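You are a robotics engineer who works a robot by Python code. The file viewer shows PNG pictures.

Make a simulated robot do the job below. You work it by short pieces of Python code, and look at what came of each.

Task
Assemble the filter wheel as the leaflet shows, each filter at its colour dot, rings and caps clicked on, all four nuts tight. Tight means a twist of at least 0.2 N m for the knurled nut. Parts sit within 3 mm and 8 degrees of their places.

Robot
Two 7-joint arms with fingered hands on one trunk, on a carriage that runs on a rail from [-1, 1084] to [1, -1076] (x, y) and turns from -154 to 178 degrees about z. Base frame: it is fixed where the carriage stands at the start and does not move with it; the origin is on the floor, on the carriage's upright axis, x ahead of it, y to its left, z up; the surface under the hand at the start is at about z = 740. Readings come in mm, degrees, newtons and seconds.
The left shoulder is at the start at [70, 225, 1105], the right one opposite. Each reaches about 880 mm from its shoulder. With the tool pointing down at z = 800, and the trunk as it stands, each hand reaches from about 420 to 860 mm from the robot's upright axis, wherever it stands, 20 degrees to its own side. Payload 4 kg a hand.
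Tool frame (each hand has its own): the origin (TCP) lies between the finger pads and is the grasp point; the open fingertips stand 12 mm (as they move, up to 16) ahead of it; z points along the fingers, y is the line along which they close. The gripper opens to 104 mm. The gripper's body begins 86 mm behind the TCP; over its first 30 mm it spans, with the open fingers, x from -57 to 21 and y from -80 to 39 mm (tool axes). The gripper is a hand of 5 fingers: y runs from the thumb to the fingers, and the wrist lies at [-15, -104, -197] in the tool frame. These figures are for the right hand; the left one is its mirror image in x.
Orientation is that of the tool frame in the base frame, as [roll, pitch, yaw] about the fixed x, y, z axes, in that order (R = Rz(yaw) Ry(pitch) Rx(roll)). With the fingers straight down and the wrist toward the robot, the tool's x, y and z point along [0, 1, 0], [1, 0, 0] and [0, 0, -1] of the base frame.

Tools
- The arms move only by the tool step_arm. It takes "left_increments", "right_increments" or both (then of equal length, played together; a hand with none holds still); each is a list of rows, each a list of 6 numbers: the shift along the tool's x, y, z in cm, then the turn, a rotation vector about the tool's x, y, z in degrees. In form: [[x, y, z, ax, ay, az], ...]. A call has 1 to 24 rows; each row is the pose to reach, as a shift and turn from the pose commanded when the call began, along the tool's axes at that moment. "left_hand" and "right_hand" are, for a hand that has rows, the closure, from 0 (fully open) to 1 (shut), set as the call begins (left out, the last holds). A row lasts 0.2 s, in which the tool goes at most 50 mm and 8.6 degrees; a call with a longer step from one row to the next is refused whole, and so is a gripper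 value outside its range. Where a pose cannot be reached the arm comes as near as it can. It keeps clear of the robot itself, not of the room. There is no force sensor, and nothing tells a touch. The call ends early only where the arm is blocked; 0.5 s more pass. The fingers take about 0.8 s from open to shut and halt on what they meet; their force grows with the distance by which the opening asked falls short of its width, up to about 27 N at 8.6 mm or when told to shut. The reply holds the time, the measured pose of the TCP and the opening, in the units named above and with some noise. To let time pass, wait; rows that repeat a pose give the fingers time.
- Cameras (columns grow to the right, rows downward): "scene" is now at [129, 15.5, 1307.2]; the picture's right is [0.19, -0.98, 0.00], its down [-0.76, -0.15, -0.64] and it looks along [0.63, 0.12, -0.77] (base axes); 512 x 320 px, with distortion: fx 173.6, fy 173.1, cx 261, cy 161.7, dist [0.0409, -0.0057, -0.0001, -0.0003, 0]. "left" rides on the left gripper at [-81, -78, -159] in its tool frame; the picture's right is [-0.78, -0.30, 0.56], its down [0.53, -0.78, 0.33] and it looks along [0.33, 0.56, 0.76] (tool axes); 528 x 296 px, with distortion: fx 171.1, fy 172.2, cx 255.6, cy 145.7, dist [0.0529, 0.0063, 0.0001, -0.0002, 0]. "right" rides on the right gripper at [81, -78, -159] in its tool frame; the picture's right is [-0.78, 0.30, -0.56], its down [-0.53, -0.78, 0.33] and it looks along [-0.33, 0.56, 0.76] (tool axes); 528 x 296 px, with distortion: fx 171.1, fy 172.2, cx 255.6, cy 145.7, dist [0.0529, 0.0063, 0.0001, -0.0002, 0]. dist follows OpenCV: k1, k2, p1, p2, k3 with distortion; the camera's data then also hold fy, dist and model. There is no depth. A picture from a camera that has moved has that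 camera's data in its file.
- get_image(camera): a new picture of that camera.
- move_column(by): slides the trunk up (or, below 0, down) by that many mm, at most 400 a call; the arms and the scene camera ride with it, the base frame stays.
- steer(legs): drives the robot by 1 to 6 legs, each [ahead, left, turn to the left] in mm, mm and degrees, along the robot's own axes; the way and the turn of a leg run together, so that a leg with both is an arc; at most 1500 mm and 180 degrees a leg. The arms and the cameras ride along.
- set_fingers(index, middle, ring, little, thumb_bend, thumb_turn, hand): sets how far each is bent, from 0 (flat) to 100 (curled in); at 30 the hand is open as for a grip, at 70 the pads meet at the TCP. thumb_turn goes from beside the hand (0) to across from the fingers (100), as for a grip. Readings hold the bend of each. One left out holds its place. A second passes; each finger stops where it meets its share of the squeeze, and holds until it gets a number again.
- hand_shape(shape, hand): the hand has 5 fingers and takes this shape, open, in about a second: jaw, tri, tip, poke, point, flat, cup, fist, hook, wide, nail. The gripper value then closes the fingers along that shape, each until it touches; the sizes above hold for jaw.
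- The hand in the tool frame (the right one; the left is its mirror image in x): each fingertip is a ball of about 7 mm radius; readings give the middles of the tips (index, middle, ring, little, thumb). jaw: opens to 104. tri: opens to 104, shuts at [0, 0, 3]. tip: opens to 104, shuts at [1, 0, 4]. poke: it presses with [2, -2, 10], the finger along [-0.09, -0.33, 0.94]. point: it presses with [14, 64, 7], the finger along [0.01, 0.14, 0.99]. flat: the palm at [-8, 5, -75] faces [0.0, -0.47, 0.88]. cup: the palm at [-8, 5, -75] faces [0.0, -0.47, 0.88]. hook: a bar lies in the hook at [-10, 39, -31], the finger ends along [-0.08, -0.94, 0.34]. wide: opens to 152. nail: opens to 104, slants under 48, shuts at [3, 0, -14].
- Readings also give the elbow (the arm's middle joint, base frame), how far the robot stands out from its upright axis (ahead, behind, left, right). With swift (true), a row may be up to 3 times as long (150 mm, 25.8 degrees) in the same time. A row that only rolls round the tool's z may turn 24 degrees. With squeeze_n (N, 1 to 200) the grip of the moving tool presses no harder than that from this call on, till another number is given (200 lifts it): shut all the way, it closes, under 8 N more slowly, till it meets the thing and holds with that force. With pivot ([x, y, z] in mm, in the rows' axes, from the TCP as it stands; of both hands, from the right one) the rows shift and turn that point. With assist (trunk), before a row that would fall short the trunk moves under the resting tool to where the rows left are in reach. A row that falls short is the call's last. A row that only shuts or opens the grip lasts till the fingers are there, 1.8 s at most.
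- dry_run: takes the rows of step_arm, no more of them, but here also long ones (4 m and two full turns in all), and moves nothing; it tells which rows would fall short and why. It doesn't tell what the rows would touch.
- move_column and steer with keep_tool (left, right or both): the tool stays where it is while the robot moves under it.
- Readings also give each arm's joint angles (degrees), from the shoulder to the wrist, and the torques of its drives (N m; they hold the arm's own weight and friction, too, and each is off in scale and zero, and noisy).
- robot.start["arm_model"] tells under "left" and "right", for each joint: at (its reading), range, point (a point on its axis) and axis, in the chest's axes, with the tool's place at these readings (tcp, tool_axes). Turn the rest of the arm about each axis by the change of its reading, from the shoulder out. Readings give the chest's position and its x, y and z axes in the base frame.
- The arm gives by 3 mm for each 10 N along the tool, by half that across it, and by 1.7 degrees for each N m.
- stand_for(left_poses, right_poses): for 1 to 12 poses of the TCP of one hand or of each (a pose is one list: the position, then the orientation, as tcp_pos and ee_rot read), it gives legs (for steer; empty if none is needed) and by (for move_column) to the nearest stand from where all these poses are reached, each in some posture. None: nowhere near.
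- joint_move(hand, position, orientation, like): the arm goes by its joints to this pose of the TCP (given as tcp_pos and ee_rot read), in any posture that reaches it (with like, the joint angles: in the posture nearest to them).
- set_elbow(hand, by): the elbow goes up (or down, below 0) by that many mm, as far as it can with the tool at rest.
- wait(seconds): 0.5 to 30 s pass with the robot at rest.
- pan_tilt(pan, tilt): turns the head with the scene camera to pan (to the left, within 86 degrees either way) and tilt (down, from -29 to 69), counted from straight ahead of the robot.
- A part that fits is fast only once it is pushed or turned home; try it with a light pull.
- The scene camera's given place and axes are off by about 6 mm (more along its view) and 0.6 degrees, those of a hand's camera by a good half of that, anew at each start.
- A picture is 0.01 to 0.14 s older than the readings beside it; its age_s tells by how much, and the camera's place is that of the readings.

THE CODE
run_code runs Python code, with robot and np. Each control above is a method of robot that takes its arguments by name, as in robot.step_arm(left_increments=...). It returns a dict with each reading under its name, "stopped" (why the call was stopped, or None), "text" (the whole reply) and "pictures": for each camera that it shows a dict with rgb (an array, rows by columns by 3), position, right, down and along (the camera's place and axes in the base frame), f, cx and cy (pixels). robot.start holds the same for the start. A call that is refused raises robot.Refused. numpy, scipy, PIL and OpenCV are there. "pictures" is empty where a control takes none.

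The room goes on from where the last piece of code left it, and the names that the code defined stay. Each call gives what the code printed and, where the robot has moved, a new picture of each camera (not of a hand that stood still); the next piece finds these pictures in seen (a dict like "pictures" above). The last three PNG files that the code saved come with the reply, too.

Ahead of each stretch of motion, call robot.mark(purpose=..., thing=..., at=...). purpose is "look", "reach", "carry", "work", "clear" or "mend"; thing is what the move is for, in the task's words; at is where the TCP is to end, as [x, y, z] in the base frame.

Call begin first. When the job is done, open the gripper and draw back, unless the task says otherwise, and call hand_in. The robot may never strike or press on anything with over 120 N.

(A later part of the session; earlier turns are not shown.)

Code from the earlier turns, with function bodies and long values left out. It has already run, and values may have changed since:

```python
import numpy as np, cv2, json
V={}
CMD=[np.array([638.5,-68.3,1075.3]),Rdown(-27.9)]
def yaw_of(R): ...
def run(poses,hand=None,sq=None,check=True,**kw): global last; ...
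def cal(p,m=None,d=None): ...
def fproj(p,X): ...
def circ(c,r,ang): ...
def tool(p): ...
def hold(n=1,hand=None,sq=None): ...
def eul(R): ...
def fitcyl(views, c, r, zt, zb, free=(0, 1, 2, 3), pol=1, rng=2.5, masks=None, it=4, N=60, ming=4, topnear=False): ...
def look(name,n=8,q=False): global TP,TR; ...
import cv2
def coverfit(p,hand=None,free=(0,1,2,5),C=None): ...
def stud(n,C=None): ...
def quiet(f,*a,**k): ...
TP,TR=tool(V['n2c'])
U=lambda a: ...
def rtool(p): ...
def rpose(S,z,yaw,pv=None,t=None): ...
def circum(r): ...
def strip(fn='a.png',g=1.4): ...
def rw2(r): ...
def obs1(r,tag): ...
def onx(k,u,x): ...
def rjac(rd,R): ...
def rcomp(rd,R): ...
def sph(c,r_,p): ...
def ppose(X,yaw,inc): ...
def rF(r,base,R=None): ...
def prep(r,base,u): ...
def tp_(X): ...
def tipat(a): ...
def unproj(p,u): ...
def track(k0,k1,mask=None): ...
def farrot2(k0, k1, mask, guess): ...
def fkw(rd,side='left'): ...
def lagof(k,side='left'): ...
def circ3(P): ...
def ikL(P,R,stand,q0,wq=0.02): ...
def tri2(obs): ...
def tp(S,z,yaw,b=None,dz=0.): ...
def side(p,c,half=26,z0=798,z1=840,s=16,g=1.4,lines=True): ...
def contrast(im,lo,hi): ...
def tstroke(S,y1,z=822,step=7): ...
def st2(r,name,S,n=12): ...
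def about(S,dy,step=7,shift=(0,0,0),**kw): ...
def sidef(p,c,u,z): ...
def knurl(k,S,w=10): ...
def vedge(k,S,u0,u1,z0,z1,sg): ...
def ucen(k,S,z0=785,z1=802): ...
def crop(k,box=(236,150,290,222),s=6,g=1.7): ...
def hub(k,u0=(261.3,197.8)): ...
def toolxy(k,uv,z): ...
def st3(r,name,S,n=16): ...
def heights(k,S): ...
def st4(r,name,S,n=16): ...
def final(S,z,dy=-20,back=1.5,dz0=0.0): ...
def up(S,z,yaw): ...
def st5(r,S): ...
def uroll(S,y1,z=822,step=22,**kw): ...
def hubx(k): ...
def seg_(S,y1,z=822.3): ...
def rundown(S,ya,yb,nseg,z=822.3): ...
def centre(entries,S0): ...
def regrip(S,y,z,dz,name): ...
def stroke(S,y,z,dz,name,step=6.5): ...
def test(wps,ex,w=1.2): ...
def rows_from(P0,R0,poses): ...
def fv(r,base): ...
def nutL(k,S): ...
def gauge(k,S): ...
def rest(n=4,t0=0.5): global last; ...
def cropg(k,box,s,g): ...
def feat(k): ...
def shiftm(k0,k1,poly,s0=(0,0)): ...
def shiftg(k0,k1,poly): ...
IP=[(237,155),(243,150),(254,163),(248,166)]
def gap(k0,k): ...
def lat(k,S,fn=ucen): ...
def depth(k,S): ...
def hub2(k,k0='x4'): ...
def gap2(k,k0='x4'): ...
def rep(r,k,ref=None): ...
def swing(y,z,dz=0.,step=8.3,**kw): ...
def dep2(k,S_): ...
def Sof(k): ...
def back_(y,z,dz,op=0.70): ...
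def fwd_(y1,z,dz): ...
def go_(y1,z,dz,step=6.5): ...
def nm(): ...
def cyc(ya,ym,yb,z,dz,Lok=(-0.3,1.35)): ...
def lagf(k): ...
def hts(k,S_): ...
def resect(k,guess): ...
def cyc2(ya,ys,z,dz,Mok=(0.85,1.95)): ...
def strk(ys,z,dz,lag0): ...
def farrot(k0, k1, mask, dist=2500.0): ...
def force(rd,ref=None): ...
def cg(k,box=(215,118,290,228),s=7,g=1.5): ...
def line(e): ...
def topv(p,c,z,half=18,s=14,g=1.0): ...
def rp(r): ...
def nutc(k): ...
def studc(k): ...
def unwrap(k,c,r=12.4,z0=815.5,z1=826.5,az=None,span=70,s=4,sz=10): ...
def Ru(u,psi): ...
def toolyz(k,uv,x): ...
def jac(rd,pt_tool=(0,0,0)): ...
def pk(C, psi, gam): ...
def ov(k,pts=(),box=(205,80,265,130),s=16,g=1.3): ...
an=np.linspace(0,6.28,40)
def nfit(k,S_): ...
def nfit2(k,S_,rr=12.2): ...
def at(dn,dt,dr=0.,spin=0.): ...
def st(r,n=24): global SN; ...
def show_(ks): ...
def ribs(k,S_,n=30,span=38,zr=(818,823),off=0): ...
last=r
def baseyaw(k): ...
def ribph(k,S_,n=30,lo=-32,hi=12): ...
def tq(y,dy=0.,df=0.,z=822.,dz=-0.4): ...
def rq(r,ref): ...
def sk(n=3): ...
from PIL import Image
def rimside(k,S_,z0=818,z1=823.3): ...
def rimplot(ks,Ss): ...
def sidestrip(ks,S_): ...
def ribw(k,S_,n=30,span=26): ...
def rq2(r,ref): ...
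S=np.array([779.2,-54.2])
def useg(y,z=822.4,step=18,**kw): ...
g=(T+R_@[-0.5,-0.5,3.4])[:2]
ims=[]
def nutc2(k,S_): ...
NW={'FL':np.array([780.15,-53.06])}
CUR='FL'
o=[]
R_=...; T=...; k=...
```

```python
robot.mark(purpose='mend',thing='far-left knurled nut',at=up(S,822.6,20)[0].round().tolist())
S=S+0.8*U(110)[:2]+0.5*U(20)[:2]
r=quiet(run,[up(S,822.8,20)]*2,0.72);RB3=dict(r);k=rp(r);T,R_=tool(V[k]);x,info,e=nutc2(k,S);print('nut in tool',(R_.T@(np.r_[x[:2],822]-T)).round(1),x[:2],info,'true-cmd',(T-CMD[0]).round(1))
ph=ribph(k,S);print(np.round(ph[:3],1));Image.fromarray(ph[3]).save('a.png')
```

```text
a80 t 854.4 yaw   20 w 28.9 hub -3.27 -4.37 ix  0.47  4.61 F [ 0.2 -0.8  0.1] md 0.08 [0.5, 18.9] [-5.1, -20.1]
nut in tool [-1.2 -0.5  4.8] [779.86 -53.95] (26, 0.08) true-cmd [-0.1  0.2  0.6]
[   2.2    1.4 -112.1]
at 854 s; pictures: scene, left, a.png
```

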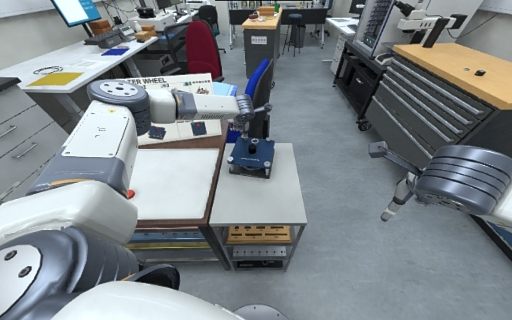

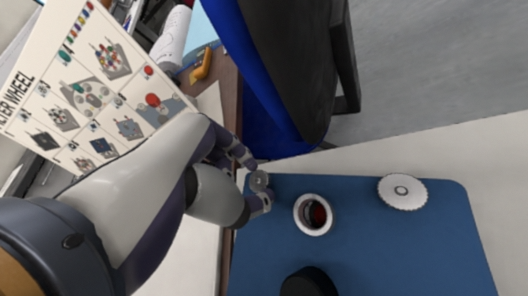

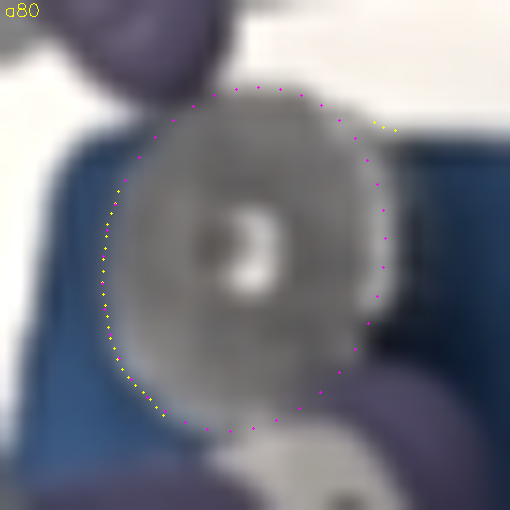

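```python
S=S-0.8*U(110)[:2]
r=quiet(run,[up(S,822.8,20)]*2,0.66);k=rp(r);RB3=dict(r)
if abs(r['left_fingertips'][4][0])<2.2:
    r=quiet(hold,1,0.84,10);k=rp(r);T,R_=tool(V[k]);x,info,e=nutc2(k,S);print('nut in tool',(R_.T@(np.r_[x[:2],822]-T)).round(1),x[:2],info,'true-cmd',(T-CMD[0]).round(1))
ph=ribph(k,S);print(np.round(ph[:3],1));Image.fromarray(ph[3]).save('a.png')
```

```text
a81 t 855.6 yaw   20 w 33.7 hub -6.85  3.96 ix  2.93  8.31 F [0.  0.7 0.8] md -0.03 [0.3, 25.2] [0.5, -26.7]
a82 t 856.9 yaw   20 w 23.2 hub  0.24 -2.94 ix -0.25  1.50 F [ 0.3 -1.4  0.6] md 0.04 [-1.2, 14.9] [-1.0, -18.8]
nut in tool [ 0.3 -0.4  4.3] [780.87 -54.61] (27, 0.1) true-cmd [ 1.  -1.2  0.1]
[   7.1    0.5 -111.7]
at 857 s; pictures: scene, left, a.png
```

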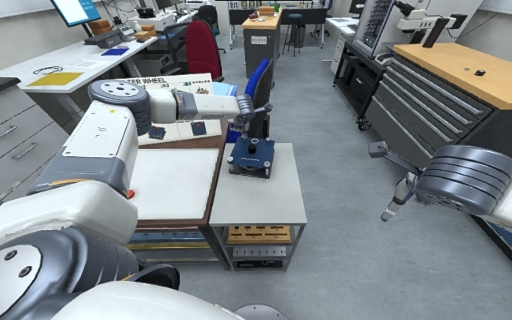

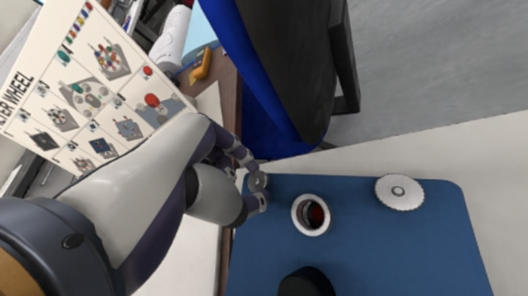

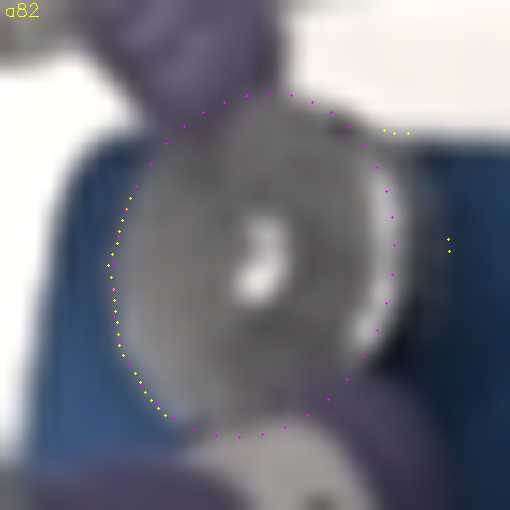

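```python
robot.mark(purpose='look',thing='grip friction on the far-left knurled nut',at=up(S,815,20)[0].round().tolist())
S=S+0.6*U(110)[:2]
def rz(r):
    k=nm();p=look(k,16,q=True);ft=np.array(r['left_fingertips']);F,_=force(r,RB3);P,R,info,e=coverfit(p);T,R_=tool(V[k])
    s=shiftg('x4',k,IP);c=np.array([246.,158.]);a=toolxy(k,c+s,-12)-toolxy(k,c,-12);h=hub2(k)-hub2('x4')
    print('%s t %.1f w %.1f cmdz %.1f read %.1f F %s | hand over cover %.2f xy %s | hub %s ix %s'%(k,r['time_s'],r['left_gripper_width'],CMD[0][2],r['left_tcp_pos'][2],F.round(1),TP[2]-P[2],(R_.T@(stud('FL',(P,R))-T))[:2].round(1),h.round(1),a[:2].round(1)),ft[0],ft[4]);return k
rz(last)
r=quiet(run,[up(S,822.8,20)]*3,1.0,200);k=rz(r)
ft=np.array(r['left_fingertips'])
if ft[0,1]-ft[4,1]>30 and abs(ft[4,0])<2.6:
    r=quiet(run,[up(S,z,20) for z in (819,815.8,815.8)]);k=rz(r)
sk(3)
```

```text
a83 t 856.9 w 23.2 cmdz 826.2 read 826.3 F [ 0.3 -2.1 -0.3] | hand over cover 14.87 xy [-1.3 -0.9] | hub [ 0.2 -2.9] ix [-0.3  1.5] [-1.2 14.9  3. ] [ -1.  -18.8   3.5]
a84 t 857.7 w 20.1 cmdz 826.2 read 825.7 F [-0.7 -2.1  0.6] | hand over cover 14.98 xy [-1.8 -0.6] | hub [-0.  -1.1] ix [-0.8  1.3] [-1.2 14.9  3. ] [ -1.6 -18.2   3. ]
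a85 t 858.4 w 20.2 cmdz 819.2 read 824.9 F [ 0.2 -2.9 -7.8] | hand over cover 13.63 xy [-1.6 -0.9] | hub [-0.  -1.1] ix [-0.3  1. ] [-0.4 14.6  2.5] [ -1.6 -18.2   3. ]
at 858 s; pictures: scene, left, a.png
```

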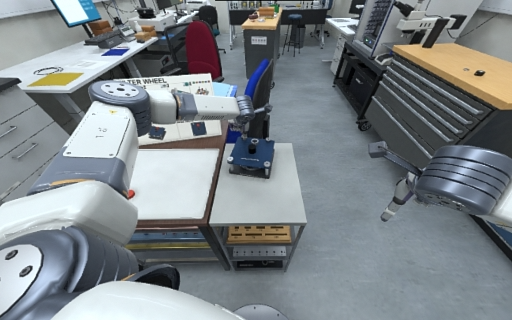

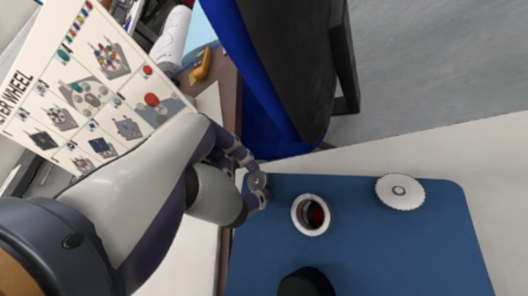

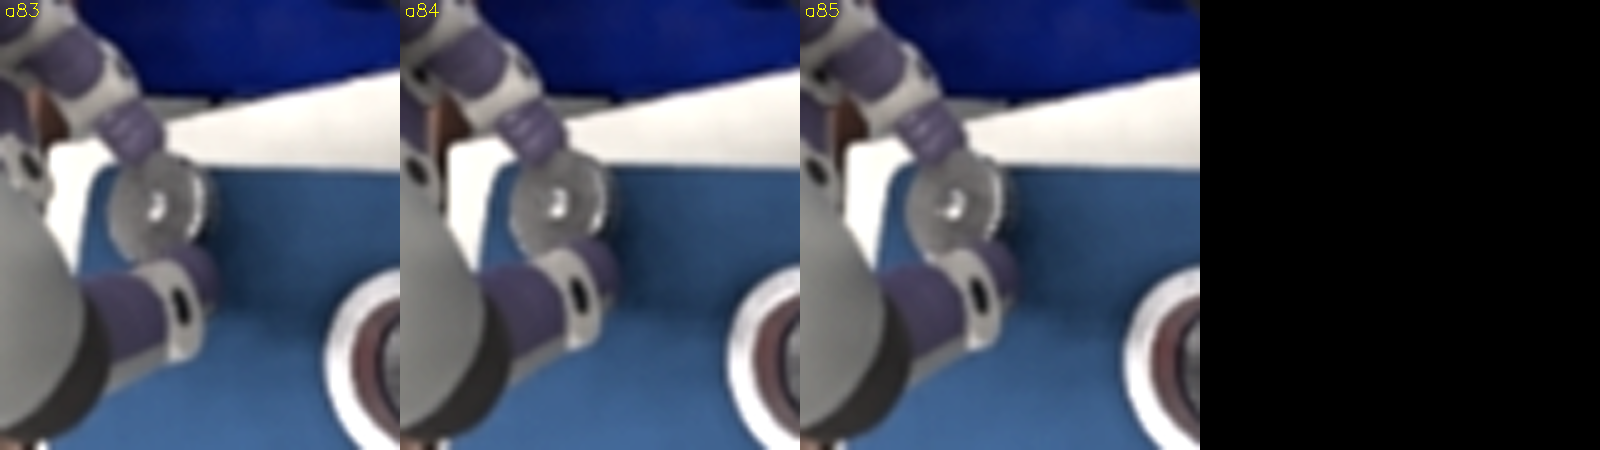

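```python
r=quiet(run,[up(S,z,20) for z in (813,811.3,811.3)]);k=rz(r)
z0=r['left_tcp_pos'][2]
if z0>823.2:
    r=quiet(run,[up(S,z,20) for z in (809,807.8,807.8)]);k=rz(r)
sk(3)
```

```text
a86 t 859.3 w 20.2 cmdz 814.7 read 823.8 F [  0.2  -2.2 -11.1] | hand over cover 12.48 xy [-1.3 -1. ] | hub [ 0.1 -1.1] ix [-0.1  1.1] [-0.4 14.6  2.5] [ -1.6 -18.2   3. ]
a87 t 860.4 w 14.6 cmdz 811.2 read 821.3 F [  4.4  -5.5 -14.6] | hand over cover 10.18 xy [-2.6 -1.1] | hub [0.7 1.8] ix [-0.4 -2.1] [-2.4 11.3  2.6] [ -0.3 -15.    3. ]
at 860 s; pictures: scene, left, a.png
```

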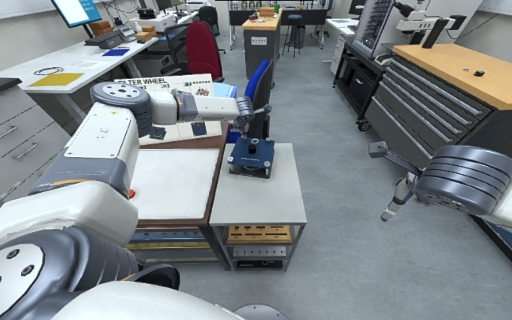

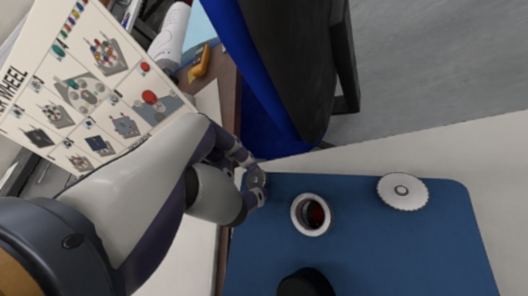

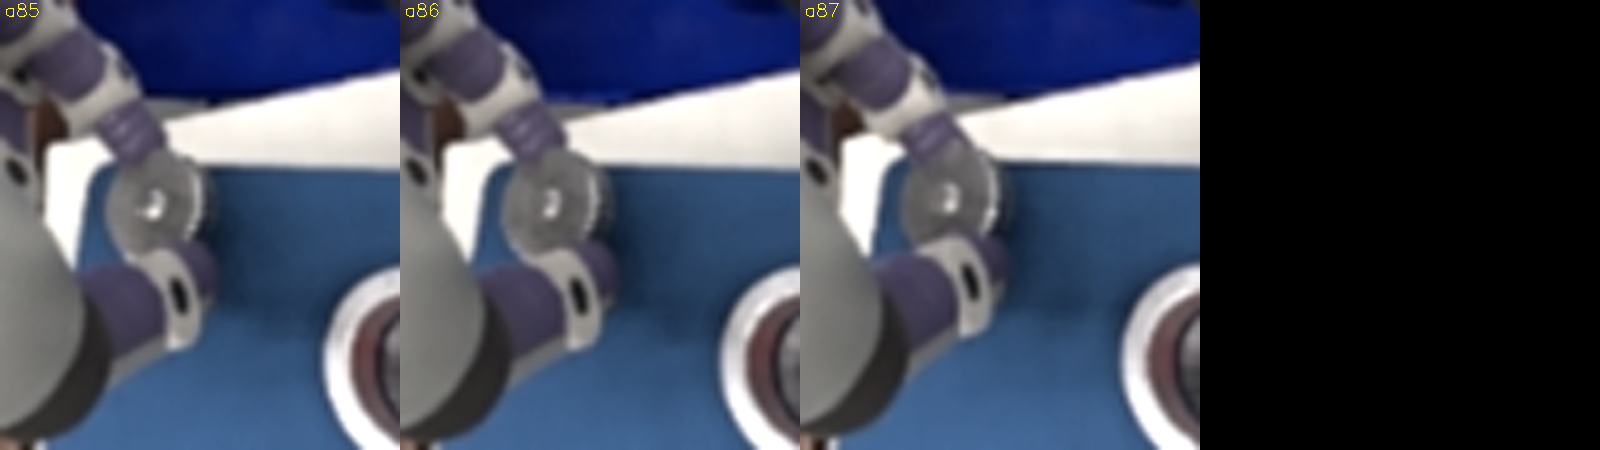

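```python
ims=[]
for k in ('a84','a86','a87'):
    p=cal(V[k]);T,R_=tool(V[k]);ft=np.array(V[k]['read']['left_fingertips']);P,R,info,e=coverfit(p);c=stud('FL',(P,R))
    pts=[(circ(c+[0,0,13.8],12.2,an),(255,0,255)),(circ(c+[0,0,6],12.2,an),(255,255,0)),(np.array([T+R_@ft[0],T+R_@ft[4]]),(0,255,0))]
    ims.append(ov(k,pts,box=(238,152,282,212),s=12,g=1.6));print(k,V[k]['read']['left_bend'],V[k]['read']['left_fingertips'])
Image.fromarray(np.concatenate(ims,1)).save('a.png')
```

```text
a84 [65.0, 100.0, 100.0, 100.0, 61.0, 100.0] [[-1.2, 14.9, 3.0], [8.2, -2.1, -57.6], [24.9, -4.4, -64.5], [36.8, -6.6, -69.7], [-1.6, -18.2, 3.0]]
a86 [65.0, 100.0, 100.0, 100.0, 61.0, 100.0] [[-0.4, 14.6, 2.5], [8.2, -2.1, -57.6], [25.4, -5.5, -66.4], [36.8, -6.6, -69.7], [-1.6, -18.2, 3.0]]
a87 [68.0, 100.0, 100.0, 100.0, 62.0, 100.0] [[-2.4, 11.3, 2.6], [8.2, -1.2, -58.7], [25.4, -5.5, -66.4], [36.8, -6.6, -69.7], [-0.3, -15.0, 3.0]]
at 860 s; pictures: a.png
```

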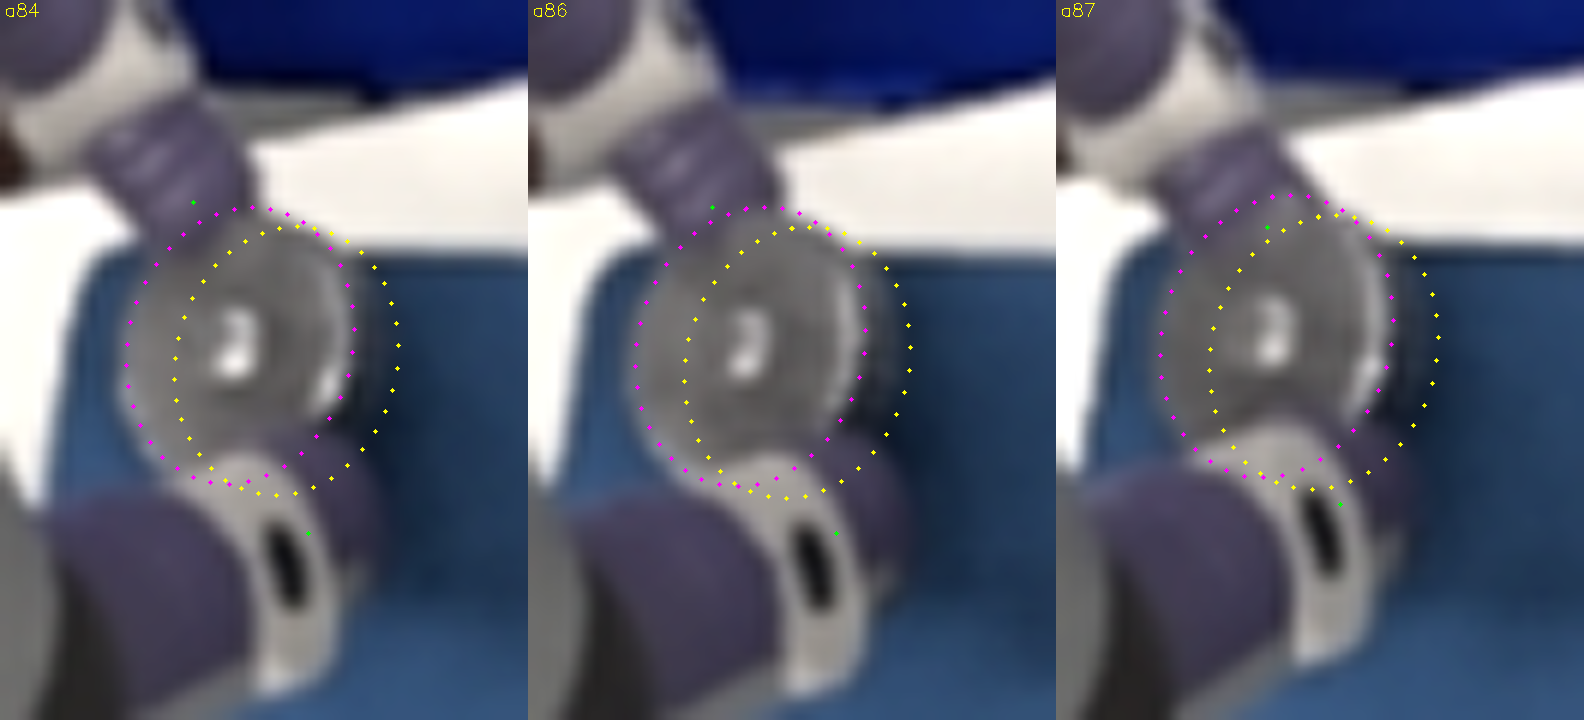

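```python
r=quiet(run,[up(S,z,20) for z in (812,816,819,819.3)]);k=rz(r);sk(3)
```

```text
a88 t 861.5 w 10.9 cmdz 822.7 read 822.3 F [ 1.3 -2.1 -0.6] | hand over cover 11.38 xy [-2.4 -1.1] | hub [0.4 2.6] ix [ 0.5 -3. ] [-0.5 10.6  3.5] [  0.  -14.3   3.3]
at 862 s; pictures: scene, left, a.png
```

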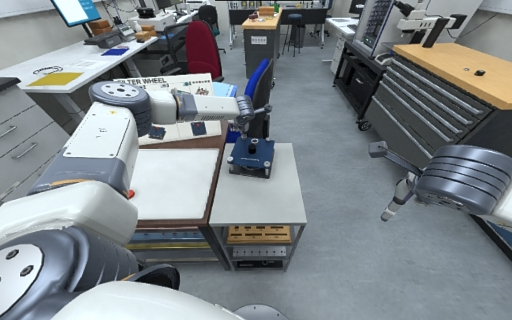

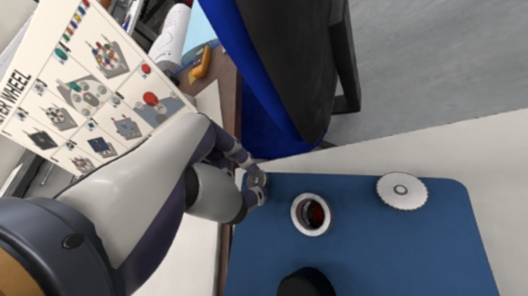

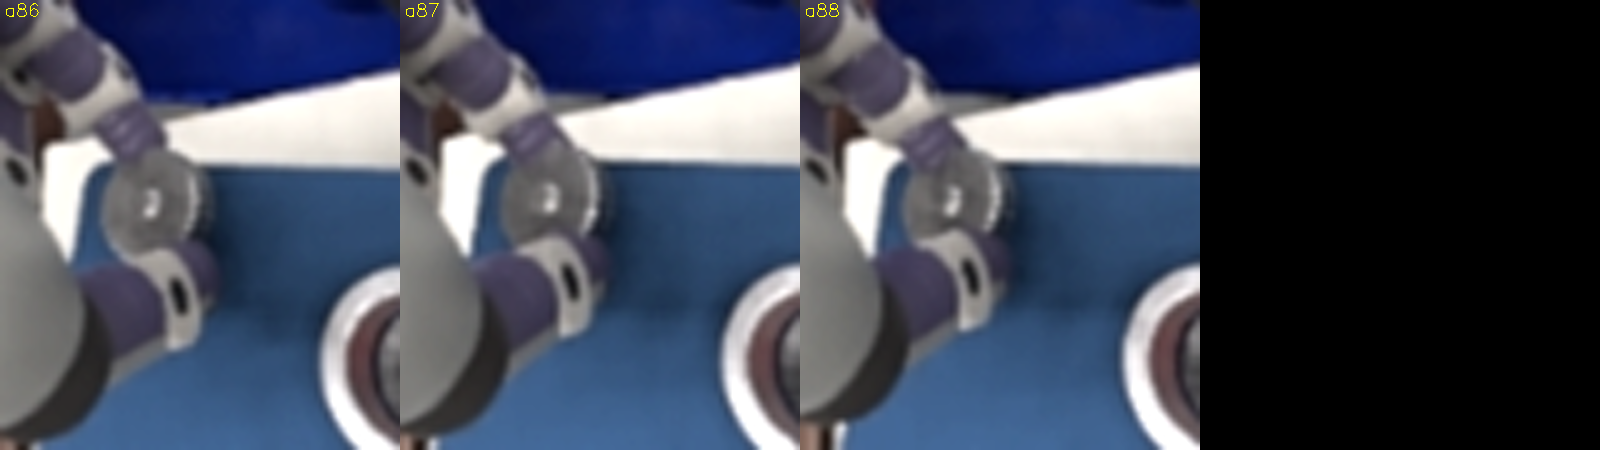

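```python
r=quiet(hold,4,None,9);k=rz(r);sk(3)
```

```text
a89 t 862.7 w 10.2 cmdz 822.7 read 823.0 F [-6.6 -0.7 -0.3] | hand over cover 12.23 xy [ 2.2 -0.2] | hub [1.5 2. ] ix [-0.5 -3.8] [-2.2 11.   4.3] [  2.  -14.6   2.9]
at 863 s; pictures: scene, left, a.png
```

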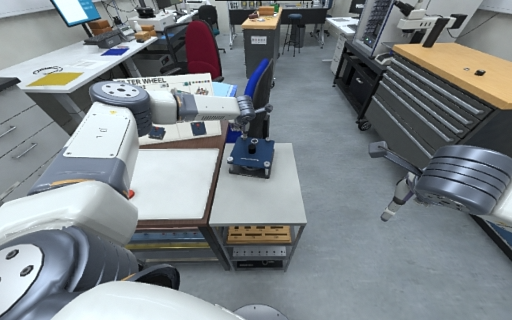

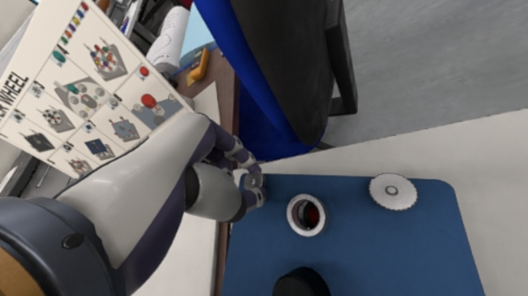

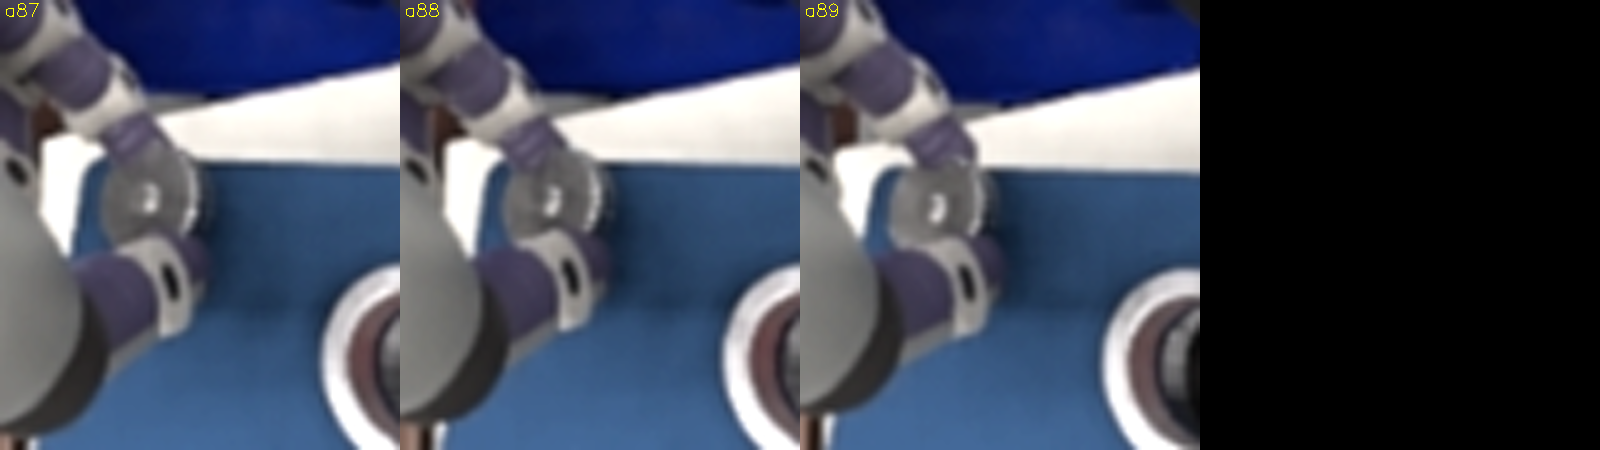

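```python
robot.mark(purpose='clear',thing='far-left knurled nut',at=up(S,822.6,20)[0].round().tolist())
r=quiet(run,[up(S,z,20) for z in (819.3,819.3,820,822.6)],0.67,200);k=rz(r);sk(3)
P,R,info,e=coverfit(cal(V[k]));print(P.round(2),eul(R).round(2),info)
ph=ribph(k,S);print(np.round(ph[:3],1),ph[4:])
```

```text
a90 t 864.8 w 36.2 cmdz 826.0 read 826.0 F [-0.2 -0.7 -0.4] | hand over cover 14.02 xy [-2.  -1.1] | hub [-4.5  4.2] ix [3.4 8.7] [-0.2 25.3  4.1] [  0.6 -25.1   2.8]
[694.48 -98.38 811.97] [  0.     0.   -10.38] (120, 0.065)
[   4.7    0.4 -112. ] (array([779.51, -54.18]), (49, 0.21))
at 865 s; pictures: scene, left, a.png
```

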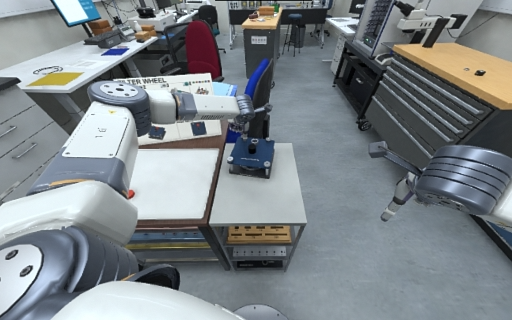

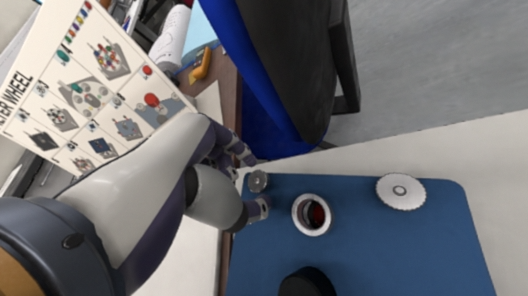

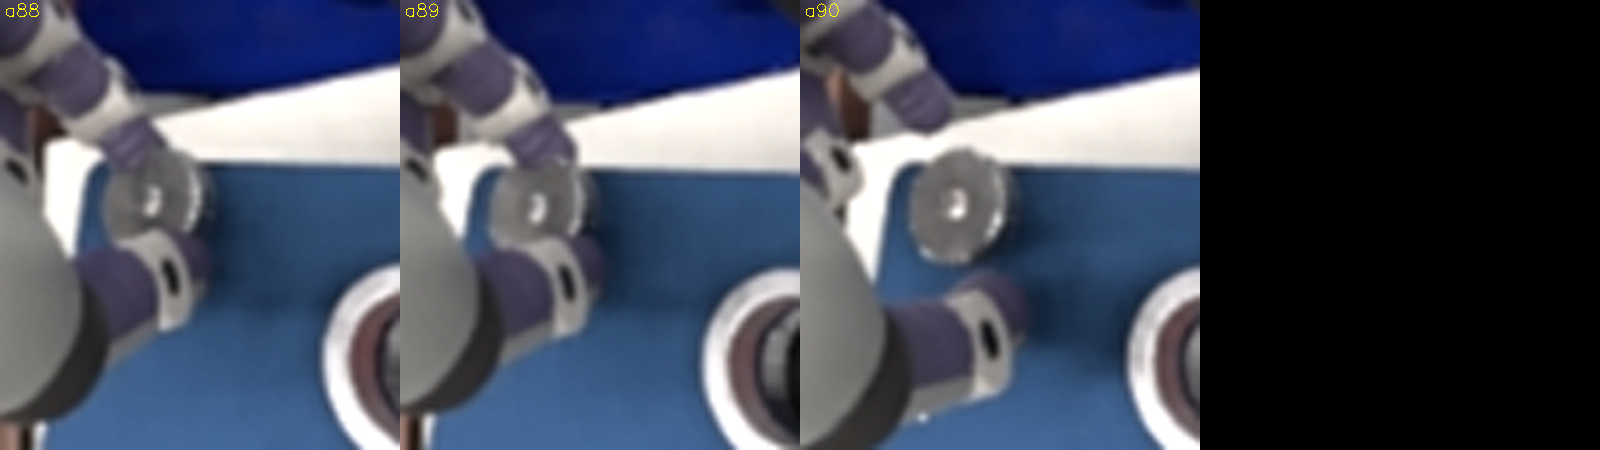

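```python
for k in [k for k in V if isinstance(V[k],dict) and 'read' in V[k] and 'cmd' in V[k] and 'left_fingertips' in V[k]['read'] and V[k]['read']['time_s']>370]:
    rd=V[k]['read'];c=V[k]['cmd'];ft=np.array(rd['left_fingertips']);tilt=np.degrees(np.arccos(min(1,-c[1][2,2])))
    if rd['left_shape']!='tip' or ft[0,1]-ft[4,1]>37 or ft[0,1]-ft[4,1]<18 or tilt<30:continue
    T,R_=tool(V[k])
    if np.linalg.norm(T-c[0])>12:continue
    try:
        s=shiftg('x4',k,IP);c0=np.array([246.,158.]);a=toolxy(k,c0+s,-12)-toolxy(k,c0,-12);h=hub2(k)-hub2('x4')
        print(k,'t%.1f y%.0f'%(rd['time_s'],yaw_of(c[1])),'w',rd['left_gripper_width'],'sep %.1f gap %.1f'%(ft[0,1]-ft[4,1],a[1]-h[1]),'tipz %.1f'%(T+R_@(ft[0]+ft[4])/2)[2],'bend',rd['left_bend'][0],rd['left_bend'][4],rd['left_bend'][1])
    except Exception as e:pass
```

```text
n2c t376.6 y-60 w 16.1 sep 33.3 gap 0.5 tipz 822.3 bend 63.0 63.0 97.0
n2c-68 t377.6 y-68 w 16.0 sep 32.7 gap -0.3 tipz 822.3 bend 63.0 63.0 100.0
n2c-76 t378.4 y-76 w 15.4 sep 32.1 gap -0.7 tipz 821.4 bend 62.0 63.0 100.0
n2d5 t378.9 y-76 w 15.8 sep 32.1 gap -0.5 tipz 821.5 bend 62.0 63.0 100.0
n2d9 t379.3 y-76 w 15.8 sep 32.3 gap -0.4 tipz 820.0 bend 63.0 63.0 100.0
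n2d13 t380.0 y-76 w 16.4 sep 31.5 gap -0.1 tipz 818.4 bend 63.0 63.0 100.0
n2e t380.6 y-76 w 16.3 sep 33.3 gap 0.1 tipz 820.1 bend 63.0 63.0 100.0
n2g t382.9 y-76 w 15.0 sep 31.9 gap -0.8 tipz 823.2 bend 63.0 63.0 97.0
n2i t386.0 y-76 w 20.3 sep 34.4 gap 3.1 tipz 846.8 bend 62.0 63.0 93.0
_w t378.4 y-76 w 15.4 sep 32.1 gap 7.8 tipz 821.4 bend 62.0 63.0 100.0
t4 t544.7 y-55 w 16.7 sep 29.8 gap 0.6 tipz 823.1 bend 63.0 63.0 97.0
t5 t545.9 y-76 w 16.3 sep 32.6 gap 0.3 tipz 821.3 bend 63.0 62.0 100.0
t6 t547.0 y-97 w 16.0 sep 32.4 gap 0.1 tipz 822.5 bend 63.0 62.0 100.0
t7 t548.4 y-125 w 16.1 sep 32.4 gap -0.1 tipz 821.6 bend 64.0 62.0 100.0
t8 t549.5 y-143 w 16.1 sep 32.4 gap -0.0 tipz 821.8 bend 64.0 62.0 100.0
t11 t555.7 y-52 w 16.1 sep 32.9 gap 0.4 tipz 822.0 bend 63.0 62.0 97.0
t12 t557.1 y-87 w 16.3 sep 32.9 gap 0.2 tipz 822.6 bend 63.0 62.0 100.0
t13 t559.4 y-122 w 16.2 sep 32.2 gap -0.2 tipz 821.5 bend 63.0 62.0 100.0
t14 t560.5 y-143 w 16.2 sep 31.2 gap -0.1 tipz 822.6 bend 63.0 62.0 100.0
t15 t566.2 y-52 w 14.9 sep 31.6 gap -0.3 tipz 821.5 bend 63.0 62.0 97.0
t16 t567.8 y-92 w 14.8 sep 31.6 gap -0.6 tipz 821.1 bend 63.0 62.0 100.0
t17 t569.0 y-120 w 14.9 sep 31.6 gap -0.9 tipz 821.4 bend 63.0 62.0 100.0
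t18 t570.2 y-144 w 14.9 sep 31.6 gap -0.7 tipz 822.5 bend 63.0 62.0 100.0
u2 t576.7 y-72 w 18.8 sep 32.5 gap 1.6 tipz 820.3 bend 64.0 61.0 95.0
u3 t577.9 y-96 w 15.6 sep 30.6 gap -1.8 tipz 820.6 bend 64.0 61.0 100.0
u5 t580.4 y-96 w 15.8 sep 32.5 gap -0.4 tipz 820.7 bend 64.0 62.0 97.0
u6 t581.6 y-116 w 15.1 sep 31.4 gap -1.1 tipz 820.1 bend 61.0 62.0 100.0
x2 t612.7 y-121 w 16.8 sep 32.1 gap 0.4 tipz 820.4 bend 63.0 62.0 96.0
x3 t614.0 y-147 w 16.6 sep 31.9 gap -0.5 tipz 820.8 bend 62.0 62.0 100.0
x4 t618.1 y-120 w 15.8 sep 33.2 gap 0.0 tipz 819.8 bend 62.0 62.0 97.0
x5 t619.5 y-144 w 16.2 sep 31.1 gap -0.7 tipz 820.7 bend 62.0 62.0 100.0
x6 t623.3 y-120 w 15.6 sep 30.7 gap -0.7 tipz 820.1 bend 63.0 63.0 97.0
x7 t624.3 y-142 w 15.1 sep 31.6 gap -1.8 tipz 821.5 bend 63.0 63.0 100.0
z3 t664.7 y-11 w 22.8 sep 33.6 gap 4.0 tipz 823.5 bend 63.0 60.0 97.0
z4 t665.5 y-11 w 22.4 sep 34.6 gap 3.9 tipz 818.1 bend 64.0 60.0 100.0
z5 t666.4 y-11 w 22.2 sep 35.5 gap 3.6 tipz 823.2 bend 64.0 61.0 100.0
z6 t667.2 y-11 w 23.6 sep 35.5 gap 4.2 tipz 822.9 bend 65.0 61.0 100.0
z8 t669.2 y-11 w 18.2 sep 32.8 gap 1.4 tipz 822.1 bend 63.0 62.0 97.0
z9 t670.0 y-11 w 17.8 sep 32.9 gap 1.0 tipz 819.8 bend 63.0 62.0 100.0
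za0 t670.5 y-11 w 17.8 sep 32.9 gap -1.1 tipz 819.8 bend 63.0 63.0 100.0
za1 t671.0 y-11 w 17.9 sep 32.9 gap 0.9 tipz 819.7 bend 63.0 62.0 100.0
zd t680.3 y-36 w 14.7 sep 30.9 gap -1.2 tipz 821.4 bend 63.0 63.0 97.0
zg t683.8 y-36 w 16.3 sep 26.1 gap -3.5 tipz 819.8 bend 68.0 63.0 97.0
zi t687.2 y-36 w 19.7 sep 32.0 gap 3.4 tipz 820.5 bend 64.0 62.0 96.0
zj t688.2 y-36 w 14.7 sep 21.8 gap -3.1 tipz 822.0 bend 69.0 64.0 100.0
za5 t692.1 y-10 w 19.6 sep 33.5 gap 2.8 tipz 820.1 bend 63.0 62.0 96.0
zb1 t693.5 y-30 w 16.8 sep 31.2 gap 0.2 tipz 821.4 bend 64.0 62.0 100.0
zb3 t697.2 y-10 w 20.8 sep 34.3 gap 3.4 tipz 820.8 bend 63.0 61.0 96.0
zb4 t698.7 y-28 w 17.3 sep 31.9 gap 0.6 tipz 821.9 bend 64.0 62.0 100.0
zb5 t700.0 y-52 w 17.4 sep 31.9 gap 2.7 tipz 821.2 bend 63.0 62.0 100.0
zb5b t700.0 y-52 w 17.4 sep 31.9 gap 2.5 tipz 821.2 bend 63.0 62.0 100.0
zb7 t704.7 y-30 w 18.0 sep 30.1 gap 0.2 tipz 821.2 bend 64.0 61.0 100.0
zb8 t707.7 y-10 w 24.0 sep 34.6 gap 4.5 tipz 820.9 bend 63.0 62.0 97.0
zb9 t709.2 y-30 w 18.6 sep 32.9 gap 1.4 tipz 820.9 bend 64.0 62.0 100.0
zc1 t710.3 y-52 w 18.7 sep 32.7 gap 5.1 tipz 821.0 bend 63.0 62.0 100.0
a1 t713.6 y-10 w 23.0 sep 35.2 gap 5.1 tipz 820.6 bend 63.0 60.0 94.0
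a2 t715.2 y-30 w 18.0 sep 32.1 gap 1.1 tipz 820.2 bend 64.0 61.0 100.0
a3 t716.1 y-52 w 17.9 sep 32.1 gap 1.6 tipz 820.6 bend 63.0 61.0 100.0
a4 t719.5 y-10 w 19.9 sep 35.9 gap 3.3 tipz 820.6 bend 62.0 61.0 96.0
a5 t720.9 y-30 w 15.3 sep 31.9 gap -0.0 tipz 820.1 bend 63.0 62.0 100.0
a6 t721.7 y-44 w 15.2 sep 31.9 gap -0.4 tipz 820.6 bend 63.0 62.0 100.0
a7 t725.3 y-10 w 17.2 sep 35.7 gap 2.7 tipz 820.8 bend 62.0 64.0 97.0
a8 t727.7 y-30 w 14.2 sep 31.5 gap -0.1 tipz 821.6 bend 63.0 64.0 100.0
a9 t728.7 y-52 w 14.1 sep 31.5 gap 3.3 tipz 820.9 bend 62.0 64.0 100.0
a9b t728.7 y-52 w 14.1 sep 31.5 gap 3.3 tipz 820.9 bend 62.0 64.0 100.0
a10 t732.1 y-10 w 21.5 sep 33.4 gap 3.3 tipz 821.4 bend 64.0 61.0 96.0
a11 t733.6 y-30 w 17.3 sep 31.0 gap 0.7 tipz 822.2 bend 63.0 62.0 100.0
a12 t734.7 y-52 w 17.1 sep 33.2 gap 0.6 tipz 820.6 bend 62.0 62.0 100.0
a13 t738.4 y-10 w 19.9 sep 34.9 gap 3.0 tipz 820.4 bend 63.0 62.0 97.0
a14 t739.8 y-30 w 16.5 sep 31.7 gap -0.2 tipz 820.2 bend 62.0 62.0 100.0
a15 t740.7 y-42 w 16.7 sep 30.8 gap -0.4 tipz 821.1 bend 64.0 62.0 100.0
a16 t744.2 y-12 w 19.5 sep 35.3 gap 3.3 tipz 821.0 bend 63.0 62.0 96.0
a17 t745.8 y-32 w 14.9 sep 21.4 gap -6.8 tipz 820.8 bend 69.0 64.0 100.0
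a21 t752.4 y-52 w 17.1 sep 33.5 gap 1.4 tipz 820.8 bend 62.0 62.0 97.0
a22 t754.1 y-97 w 16.3 sep 32.7 gap 1.1 tipz 820.8 bend 62.0 62.0 100.0
a23 t755.7 y-140 w 17.5 sep 33.5 gap 1.6 tipz 820.5 bend 62.0 62.0 100.0
a24 t760.6 y-54 w 22.4 sep 34.3 gap 4.1 tipz 820.9 bend 62.0 61.0 96.0
a25 t762.0 y-74 w 17.9 sep 32.2 gap 1.0 tipz 821.5 bend 64.0 62.0 100.0
a26 t763.0 y-96 w 18.0 sep 32.2 gap 0.7 tipz 821.2 bend 64.0 62.0 100.0
a27 t764.1 y-118 w 18.0 sep 32.3 gap 0.7 tipz 820.2 bend 64.0 62.0 100.0
a28 t765.1 y-140 w 18.0 sep 32.3 gap 0.7 tipz 821.0 bend 64.0 62.0 100.0
a29 t770.0 y-54 w 24.1 sep 33.4 gap 5.2 tipz 820.6 bend 63.0 61.0 96.0
a30 t771.6 y-80 w 18.7 sep 32.7 gap 1.4 tipz 820.7 bend 63.0 61.0 100.0
a31 t773.1 y-110 w 18.3 sep 30.9 gap -0.3 tipz 820.2 bend 64.0 61.0 100.0
a32 t776.3 y-96 w 17.9 sep 34.8 gap 1.5 tipz 821.0 bend 63.0 62.0 98.0
a33 t777.7 y-112 w 14.7 sep 31.0 gap -2.1 tipz 821.1 bend 64.0 62.0 100.0
a34 t779.0 y-131 w 12.5 sep 24.1 gap -4.3 tipz 820.8 bend 67.0 63.0 100.0
a59 t819.4 y-122 w 18.3 sep 34.3 gap 2.9 tipz 822.3 bend 62.0 62.0 97.0
a60 t820.7 y-122 w 17.2 sep 32.5 gap 0.7 tipz 823.0 bend 65.0 62.0 100.0
a61 t821.4 y-122 w 17.2 sep 31.0 gap 0.6 tipz 821.2 bend 68.0 62.0 100.0
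a62 t822.7 y-131 w 16.9 sep 29.2 gap -1.3 tipz 822.0 bend 70.0 62.0 100.0
a64 t825.6 y-117 w 18.9 sep 36.7 gap 3.3 tipz 822.3 bend 61.0 62.0 93.0
a65 t827.6 y-123 w 14.8 sep 29.2 gap -1.5 tipz 821.3 bend 69.0 61.0 100.0
a66 t828.5 y-123 w 15.5 sep 29.9 gap -1.0 tipz 821.3 bend 66.0 61.0 100.0
a67 t830.0 y-123 w 13.7 sep 18.9 gap -9.9 tipz 819.1 bend 71.0 62.0 100.0
a69 t833.7 y-123 w 20.1 sep 28.5 gap -0.8 tipz 822.1 bend 62.0 64.0 97.0
a71 t836.6 y-123 w 22.0 sep 34.0 gap 3.8 tipz 822.2 bend 62.0 62.0 97.0
a72 t838.0 y-128 w 19.0 sep 32.6 gap 1.4 tipz 821.0 bend 63.0 62.0 100.0
a73 t839.1 y-136 w 18.6 sep 34.3 gap 0.8 tipz 822.1 bend 62.0 62.0 100.0
a74 t840.1 y-136 w 18.2 sep 32.4 gap 1.1 tipz 821.6 bend 66.0 61.0 100.0
a75 t841.1 y-142 w 17.8 sep 30.6 gap 0.5 tipz 820.9 bend 69.0 60.0 100.0
at 865 s; pictures: none, as the robot has not moved
```

```python
S=np.array([779.0,-53.8]);BT=50;NW['FL']=np.array([779.6,-54.2])
robot.mark(purpose='reach',thing='far-left knurled nut',at=tq(20)[0].round().tolist())
ps=[tp(S,z,20,b=b,dz=-0.4) for b,z in ((5,823),(13,824),(21,824),(29,824),(37,823.5),(45,823),(50,822),(50,822))]
r=quiet(run,ps);RB4=dict(r)
def rt(r,ref=None):
    k=nm();look(k,16,q=True);y=yaw_of(CMD[1]);T,R_=tool(V[k]);ft=np.array(r['left_fingertips']);x,info,e=nutc2(k,S);ph=ribph(k,S)
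    s=shiftg('x4',k,IP);c0=np.array([246.,158.]);a=toolxy(k,c0+s,-12)-toolxy(k,c0,-12);h=hub2(k)-hub2('x4');m=T+R_@[-0.5,(ft[0,1]+ft[4,1])/2,3.2]
    F=CMD[1]@force(r,ref)[0];lag=np.array(r['left_tcp_pos'])-CMD[0];d=np.r_[x[:2],0]-m
    print('%s t %.1f yaw %.0f w %.1f sep %.1f gap %.1f hubx %.1f thx %.1f | nut ahead %.1f side %.1f tipz %.1f | lag fwd %.1f y %.1f | F fwd %.1f y %.1f z %.1f | rib %.1f (%.1f) fit'%(k,r['time_s'],y,r['left_gripper_width'],ft[0,1]-ft[4,1],a[1]-h[1],h[0],ft[4,0],d@U(y+90),d@U(y),m[2],lag@U(y+90),lag@U(y),-F@U(y+90),-F@U(y),F[2],ph[0],ph[1]),x[:2].round(1),info)
    Image.fromarray(ph[3]).save('a.png');return k
k=rt(r,RB4)
```

```text
a91 t 866.8 yaw 20 w 36.2 sep 50.4 gap 6.6 hubx -4.5 thx 0.6 | nut ahead 1.3 side 1.4 tipz 822.8 | lag fwd 0.6 y 1.2 | F fwd 0.0 y 0.0 z 0.0 | rib 11.5 (1.2) fit [780.9 -51.1] (57, 0.33)
at 867 s; pictures: scene, left, a.png
```

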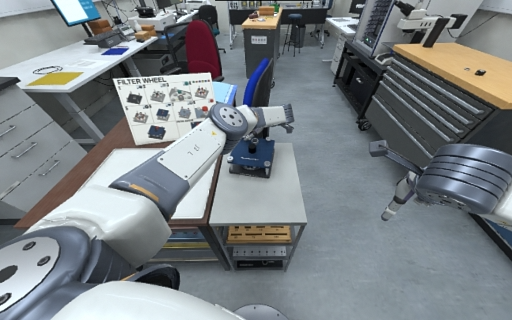

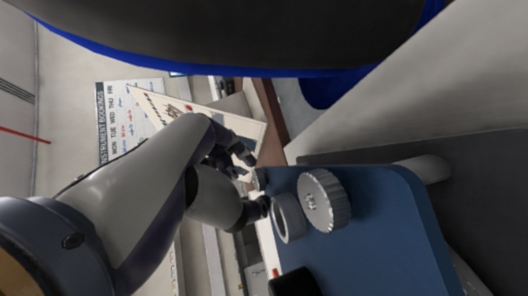

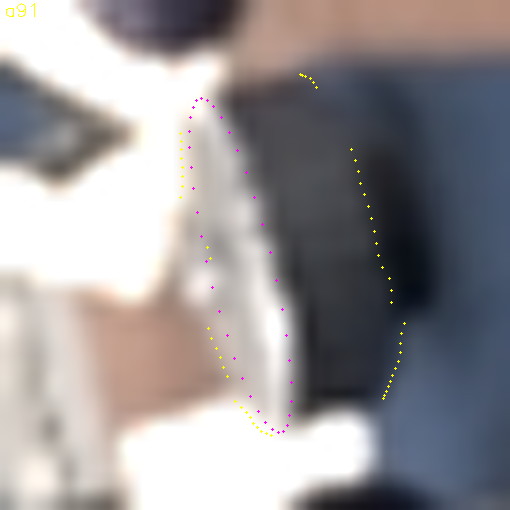

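```python
Image.fromarray(crop('a91',(240,140,380,260),8,1.3)).save('b.png')
S=S+0.8*U(110)[:2]+1.2*U(20)[:2]
robot.mark(purpose='work',thing='far-left knurled nut',at=tq(-140)[0].round().tolist())
r=quiet(run,[tq(20)],0.9,9);k=rt(r,RB4)
```

```text
a92 t 867.5 yaw 20 w 22.3 sep 34.6 gap 4.4 hubx 0.2 thx -0.1 | nut ahead 0.8 side 0.1 tipz 822.6 | lag fwd 0.7 y 0.3 | F fwd 0.4 y 2.1 z -0.1 | rib 7.5 (0.6) fit [779.  -52.1] (25, 0.16)
at 868 s; pictures: scene, left, b.png, a.png
```

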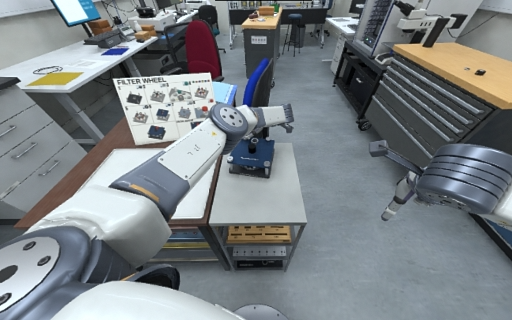

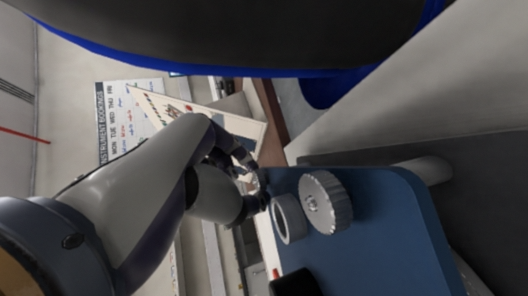

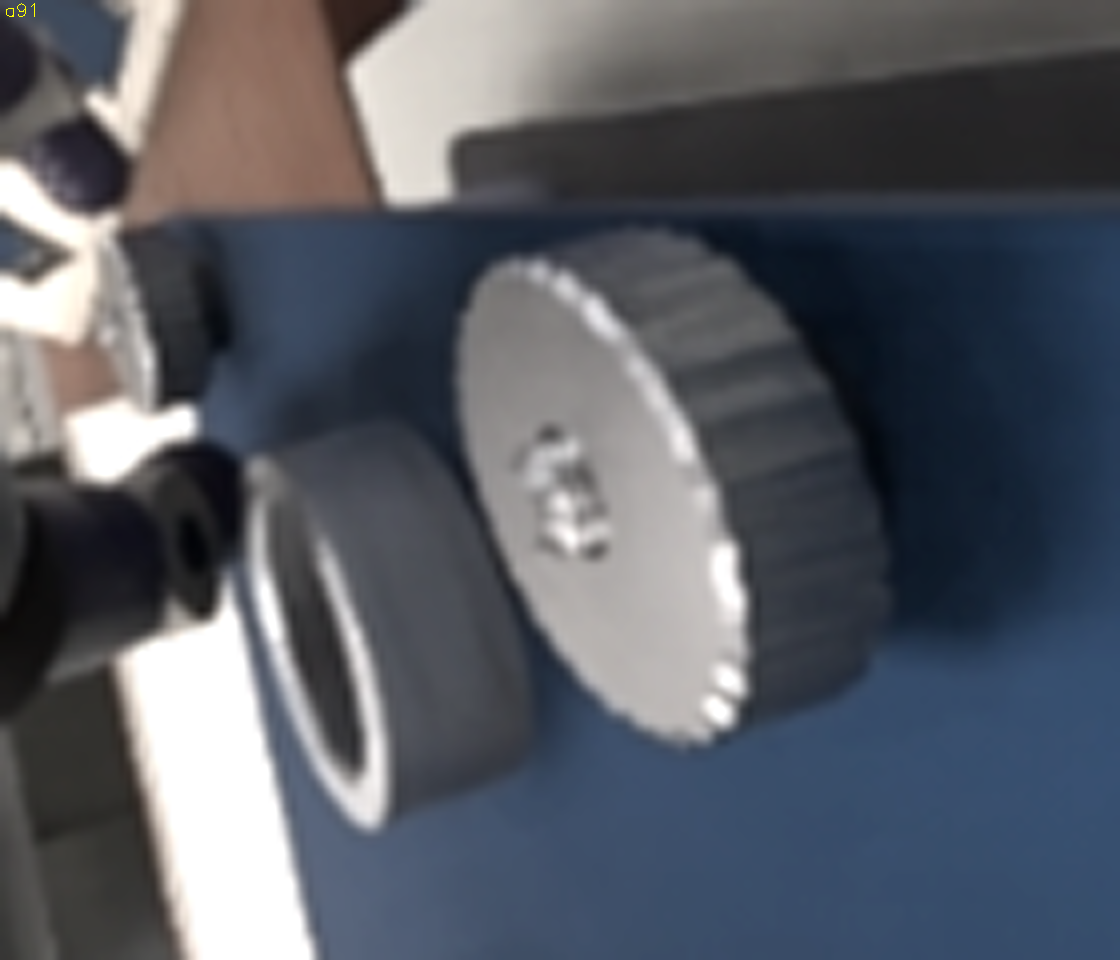

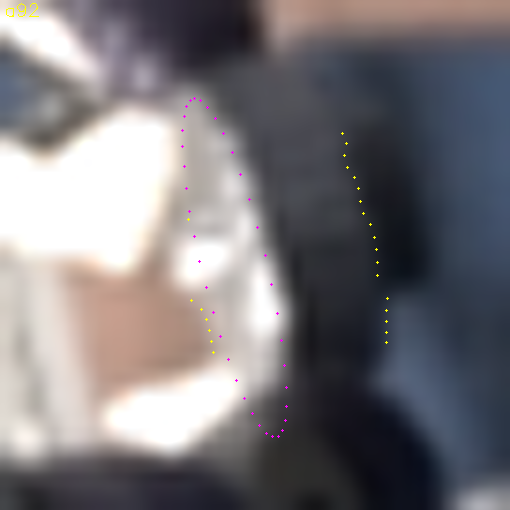

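```python
def tw(y1,step=7.5,dy=0,df=0,z=822.,**kw):
    y0=yaw_of(CMD[1]);n=max(1,int(np.ceil(abs(y1-y0)/step-1e-6)));return quiet(run,[tq(y,dy,df,z) for y in np.linspace(y0,y1,n+1)[1:]],**kw)
r=tw(2,6,hand=1.0,sq=15);k=rt(r,RB4)
ft=np.array(r['left_fingertips'])
if ft[0,1]-ft[4,1]>30:
    r=tw(-16,6,hand=1.0,sq=21);k=rt(r,RB4)
sk(3)
```

```text
a93 t 868.7 yaw 2 w 22.0 sep 33.4 gap 3.1 hubx -1.1 thx -2.7 | nut ahead -4.0 side -2.6 tipz 822.7 | lag fwd 0.7 y -0.9 | F fwd 0.4 y 3.7 z 0.5 | rib 11.3 (1.1) fit [777.6 -58. ] (22, 0.41)
a94 t 869.7 yaw -16 w 19.8 sep 26.9 gap -5.3 hubx -1.3 thx 3.9 | nut ahead -9.0 side -0.6 tipz 821.5 | lag fwd 8.3 y 0.5 | F fwd -12.9 y -1.3 z 4.1 | rib 8.5 (0.8) fit [780.4 -53.2] (22, 0.18)
at 870 s; pictures: scene, left, a.png
```

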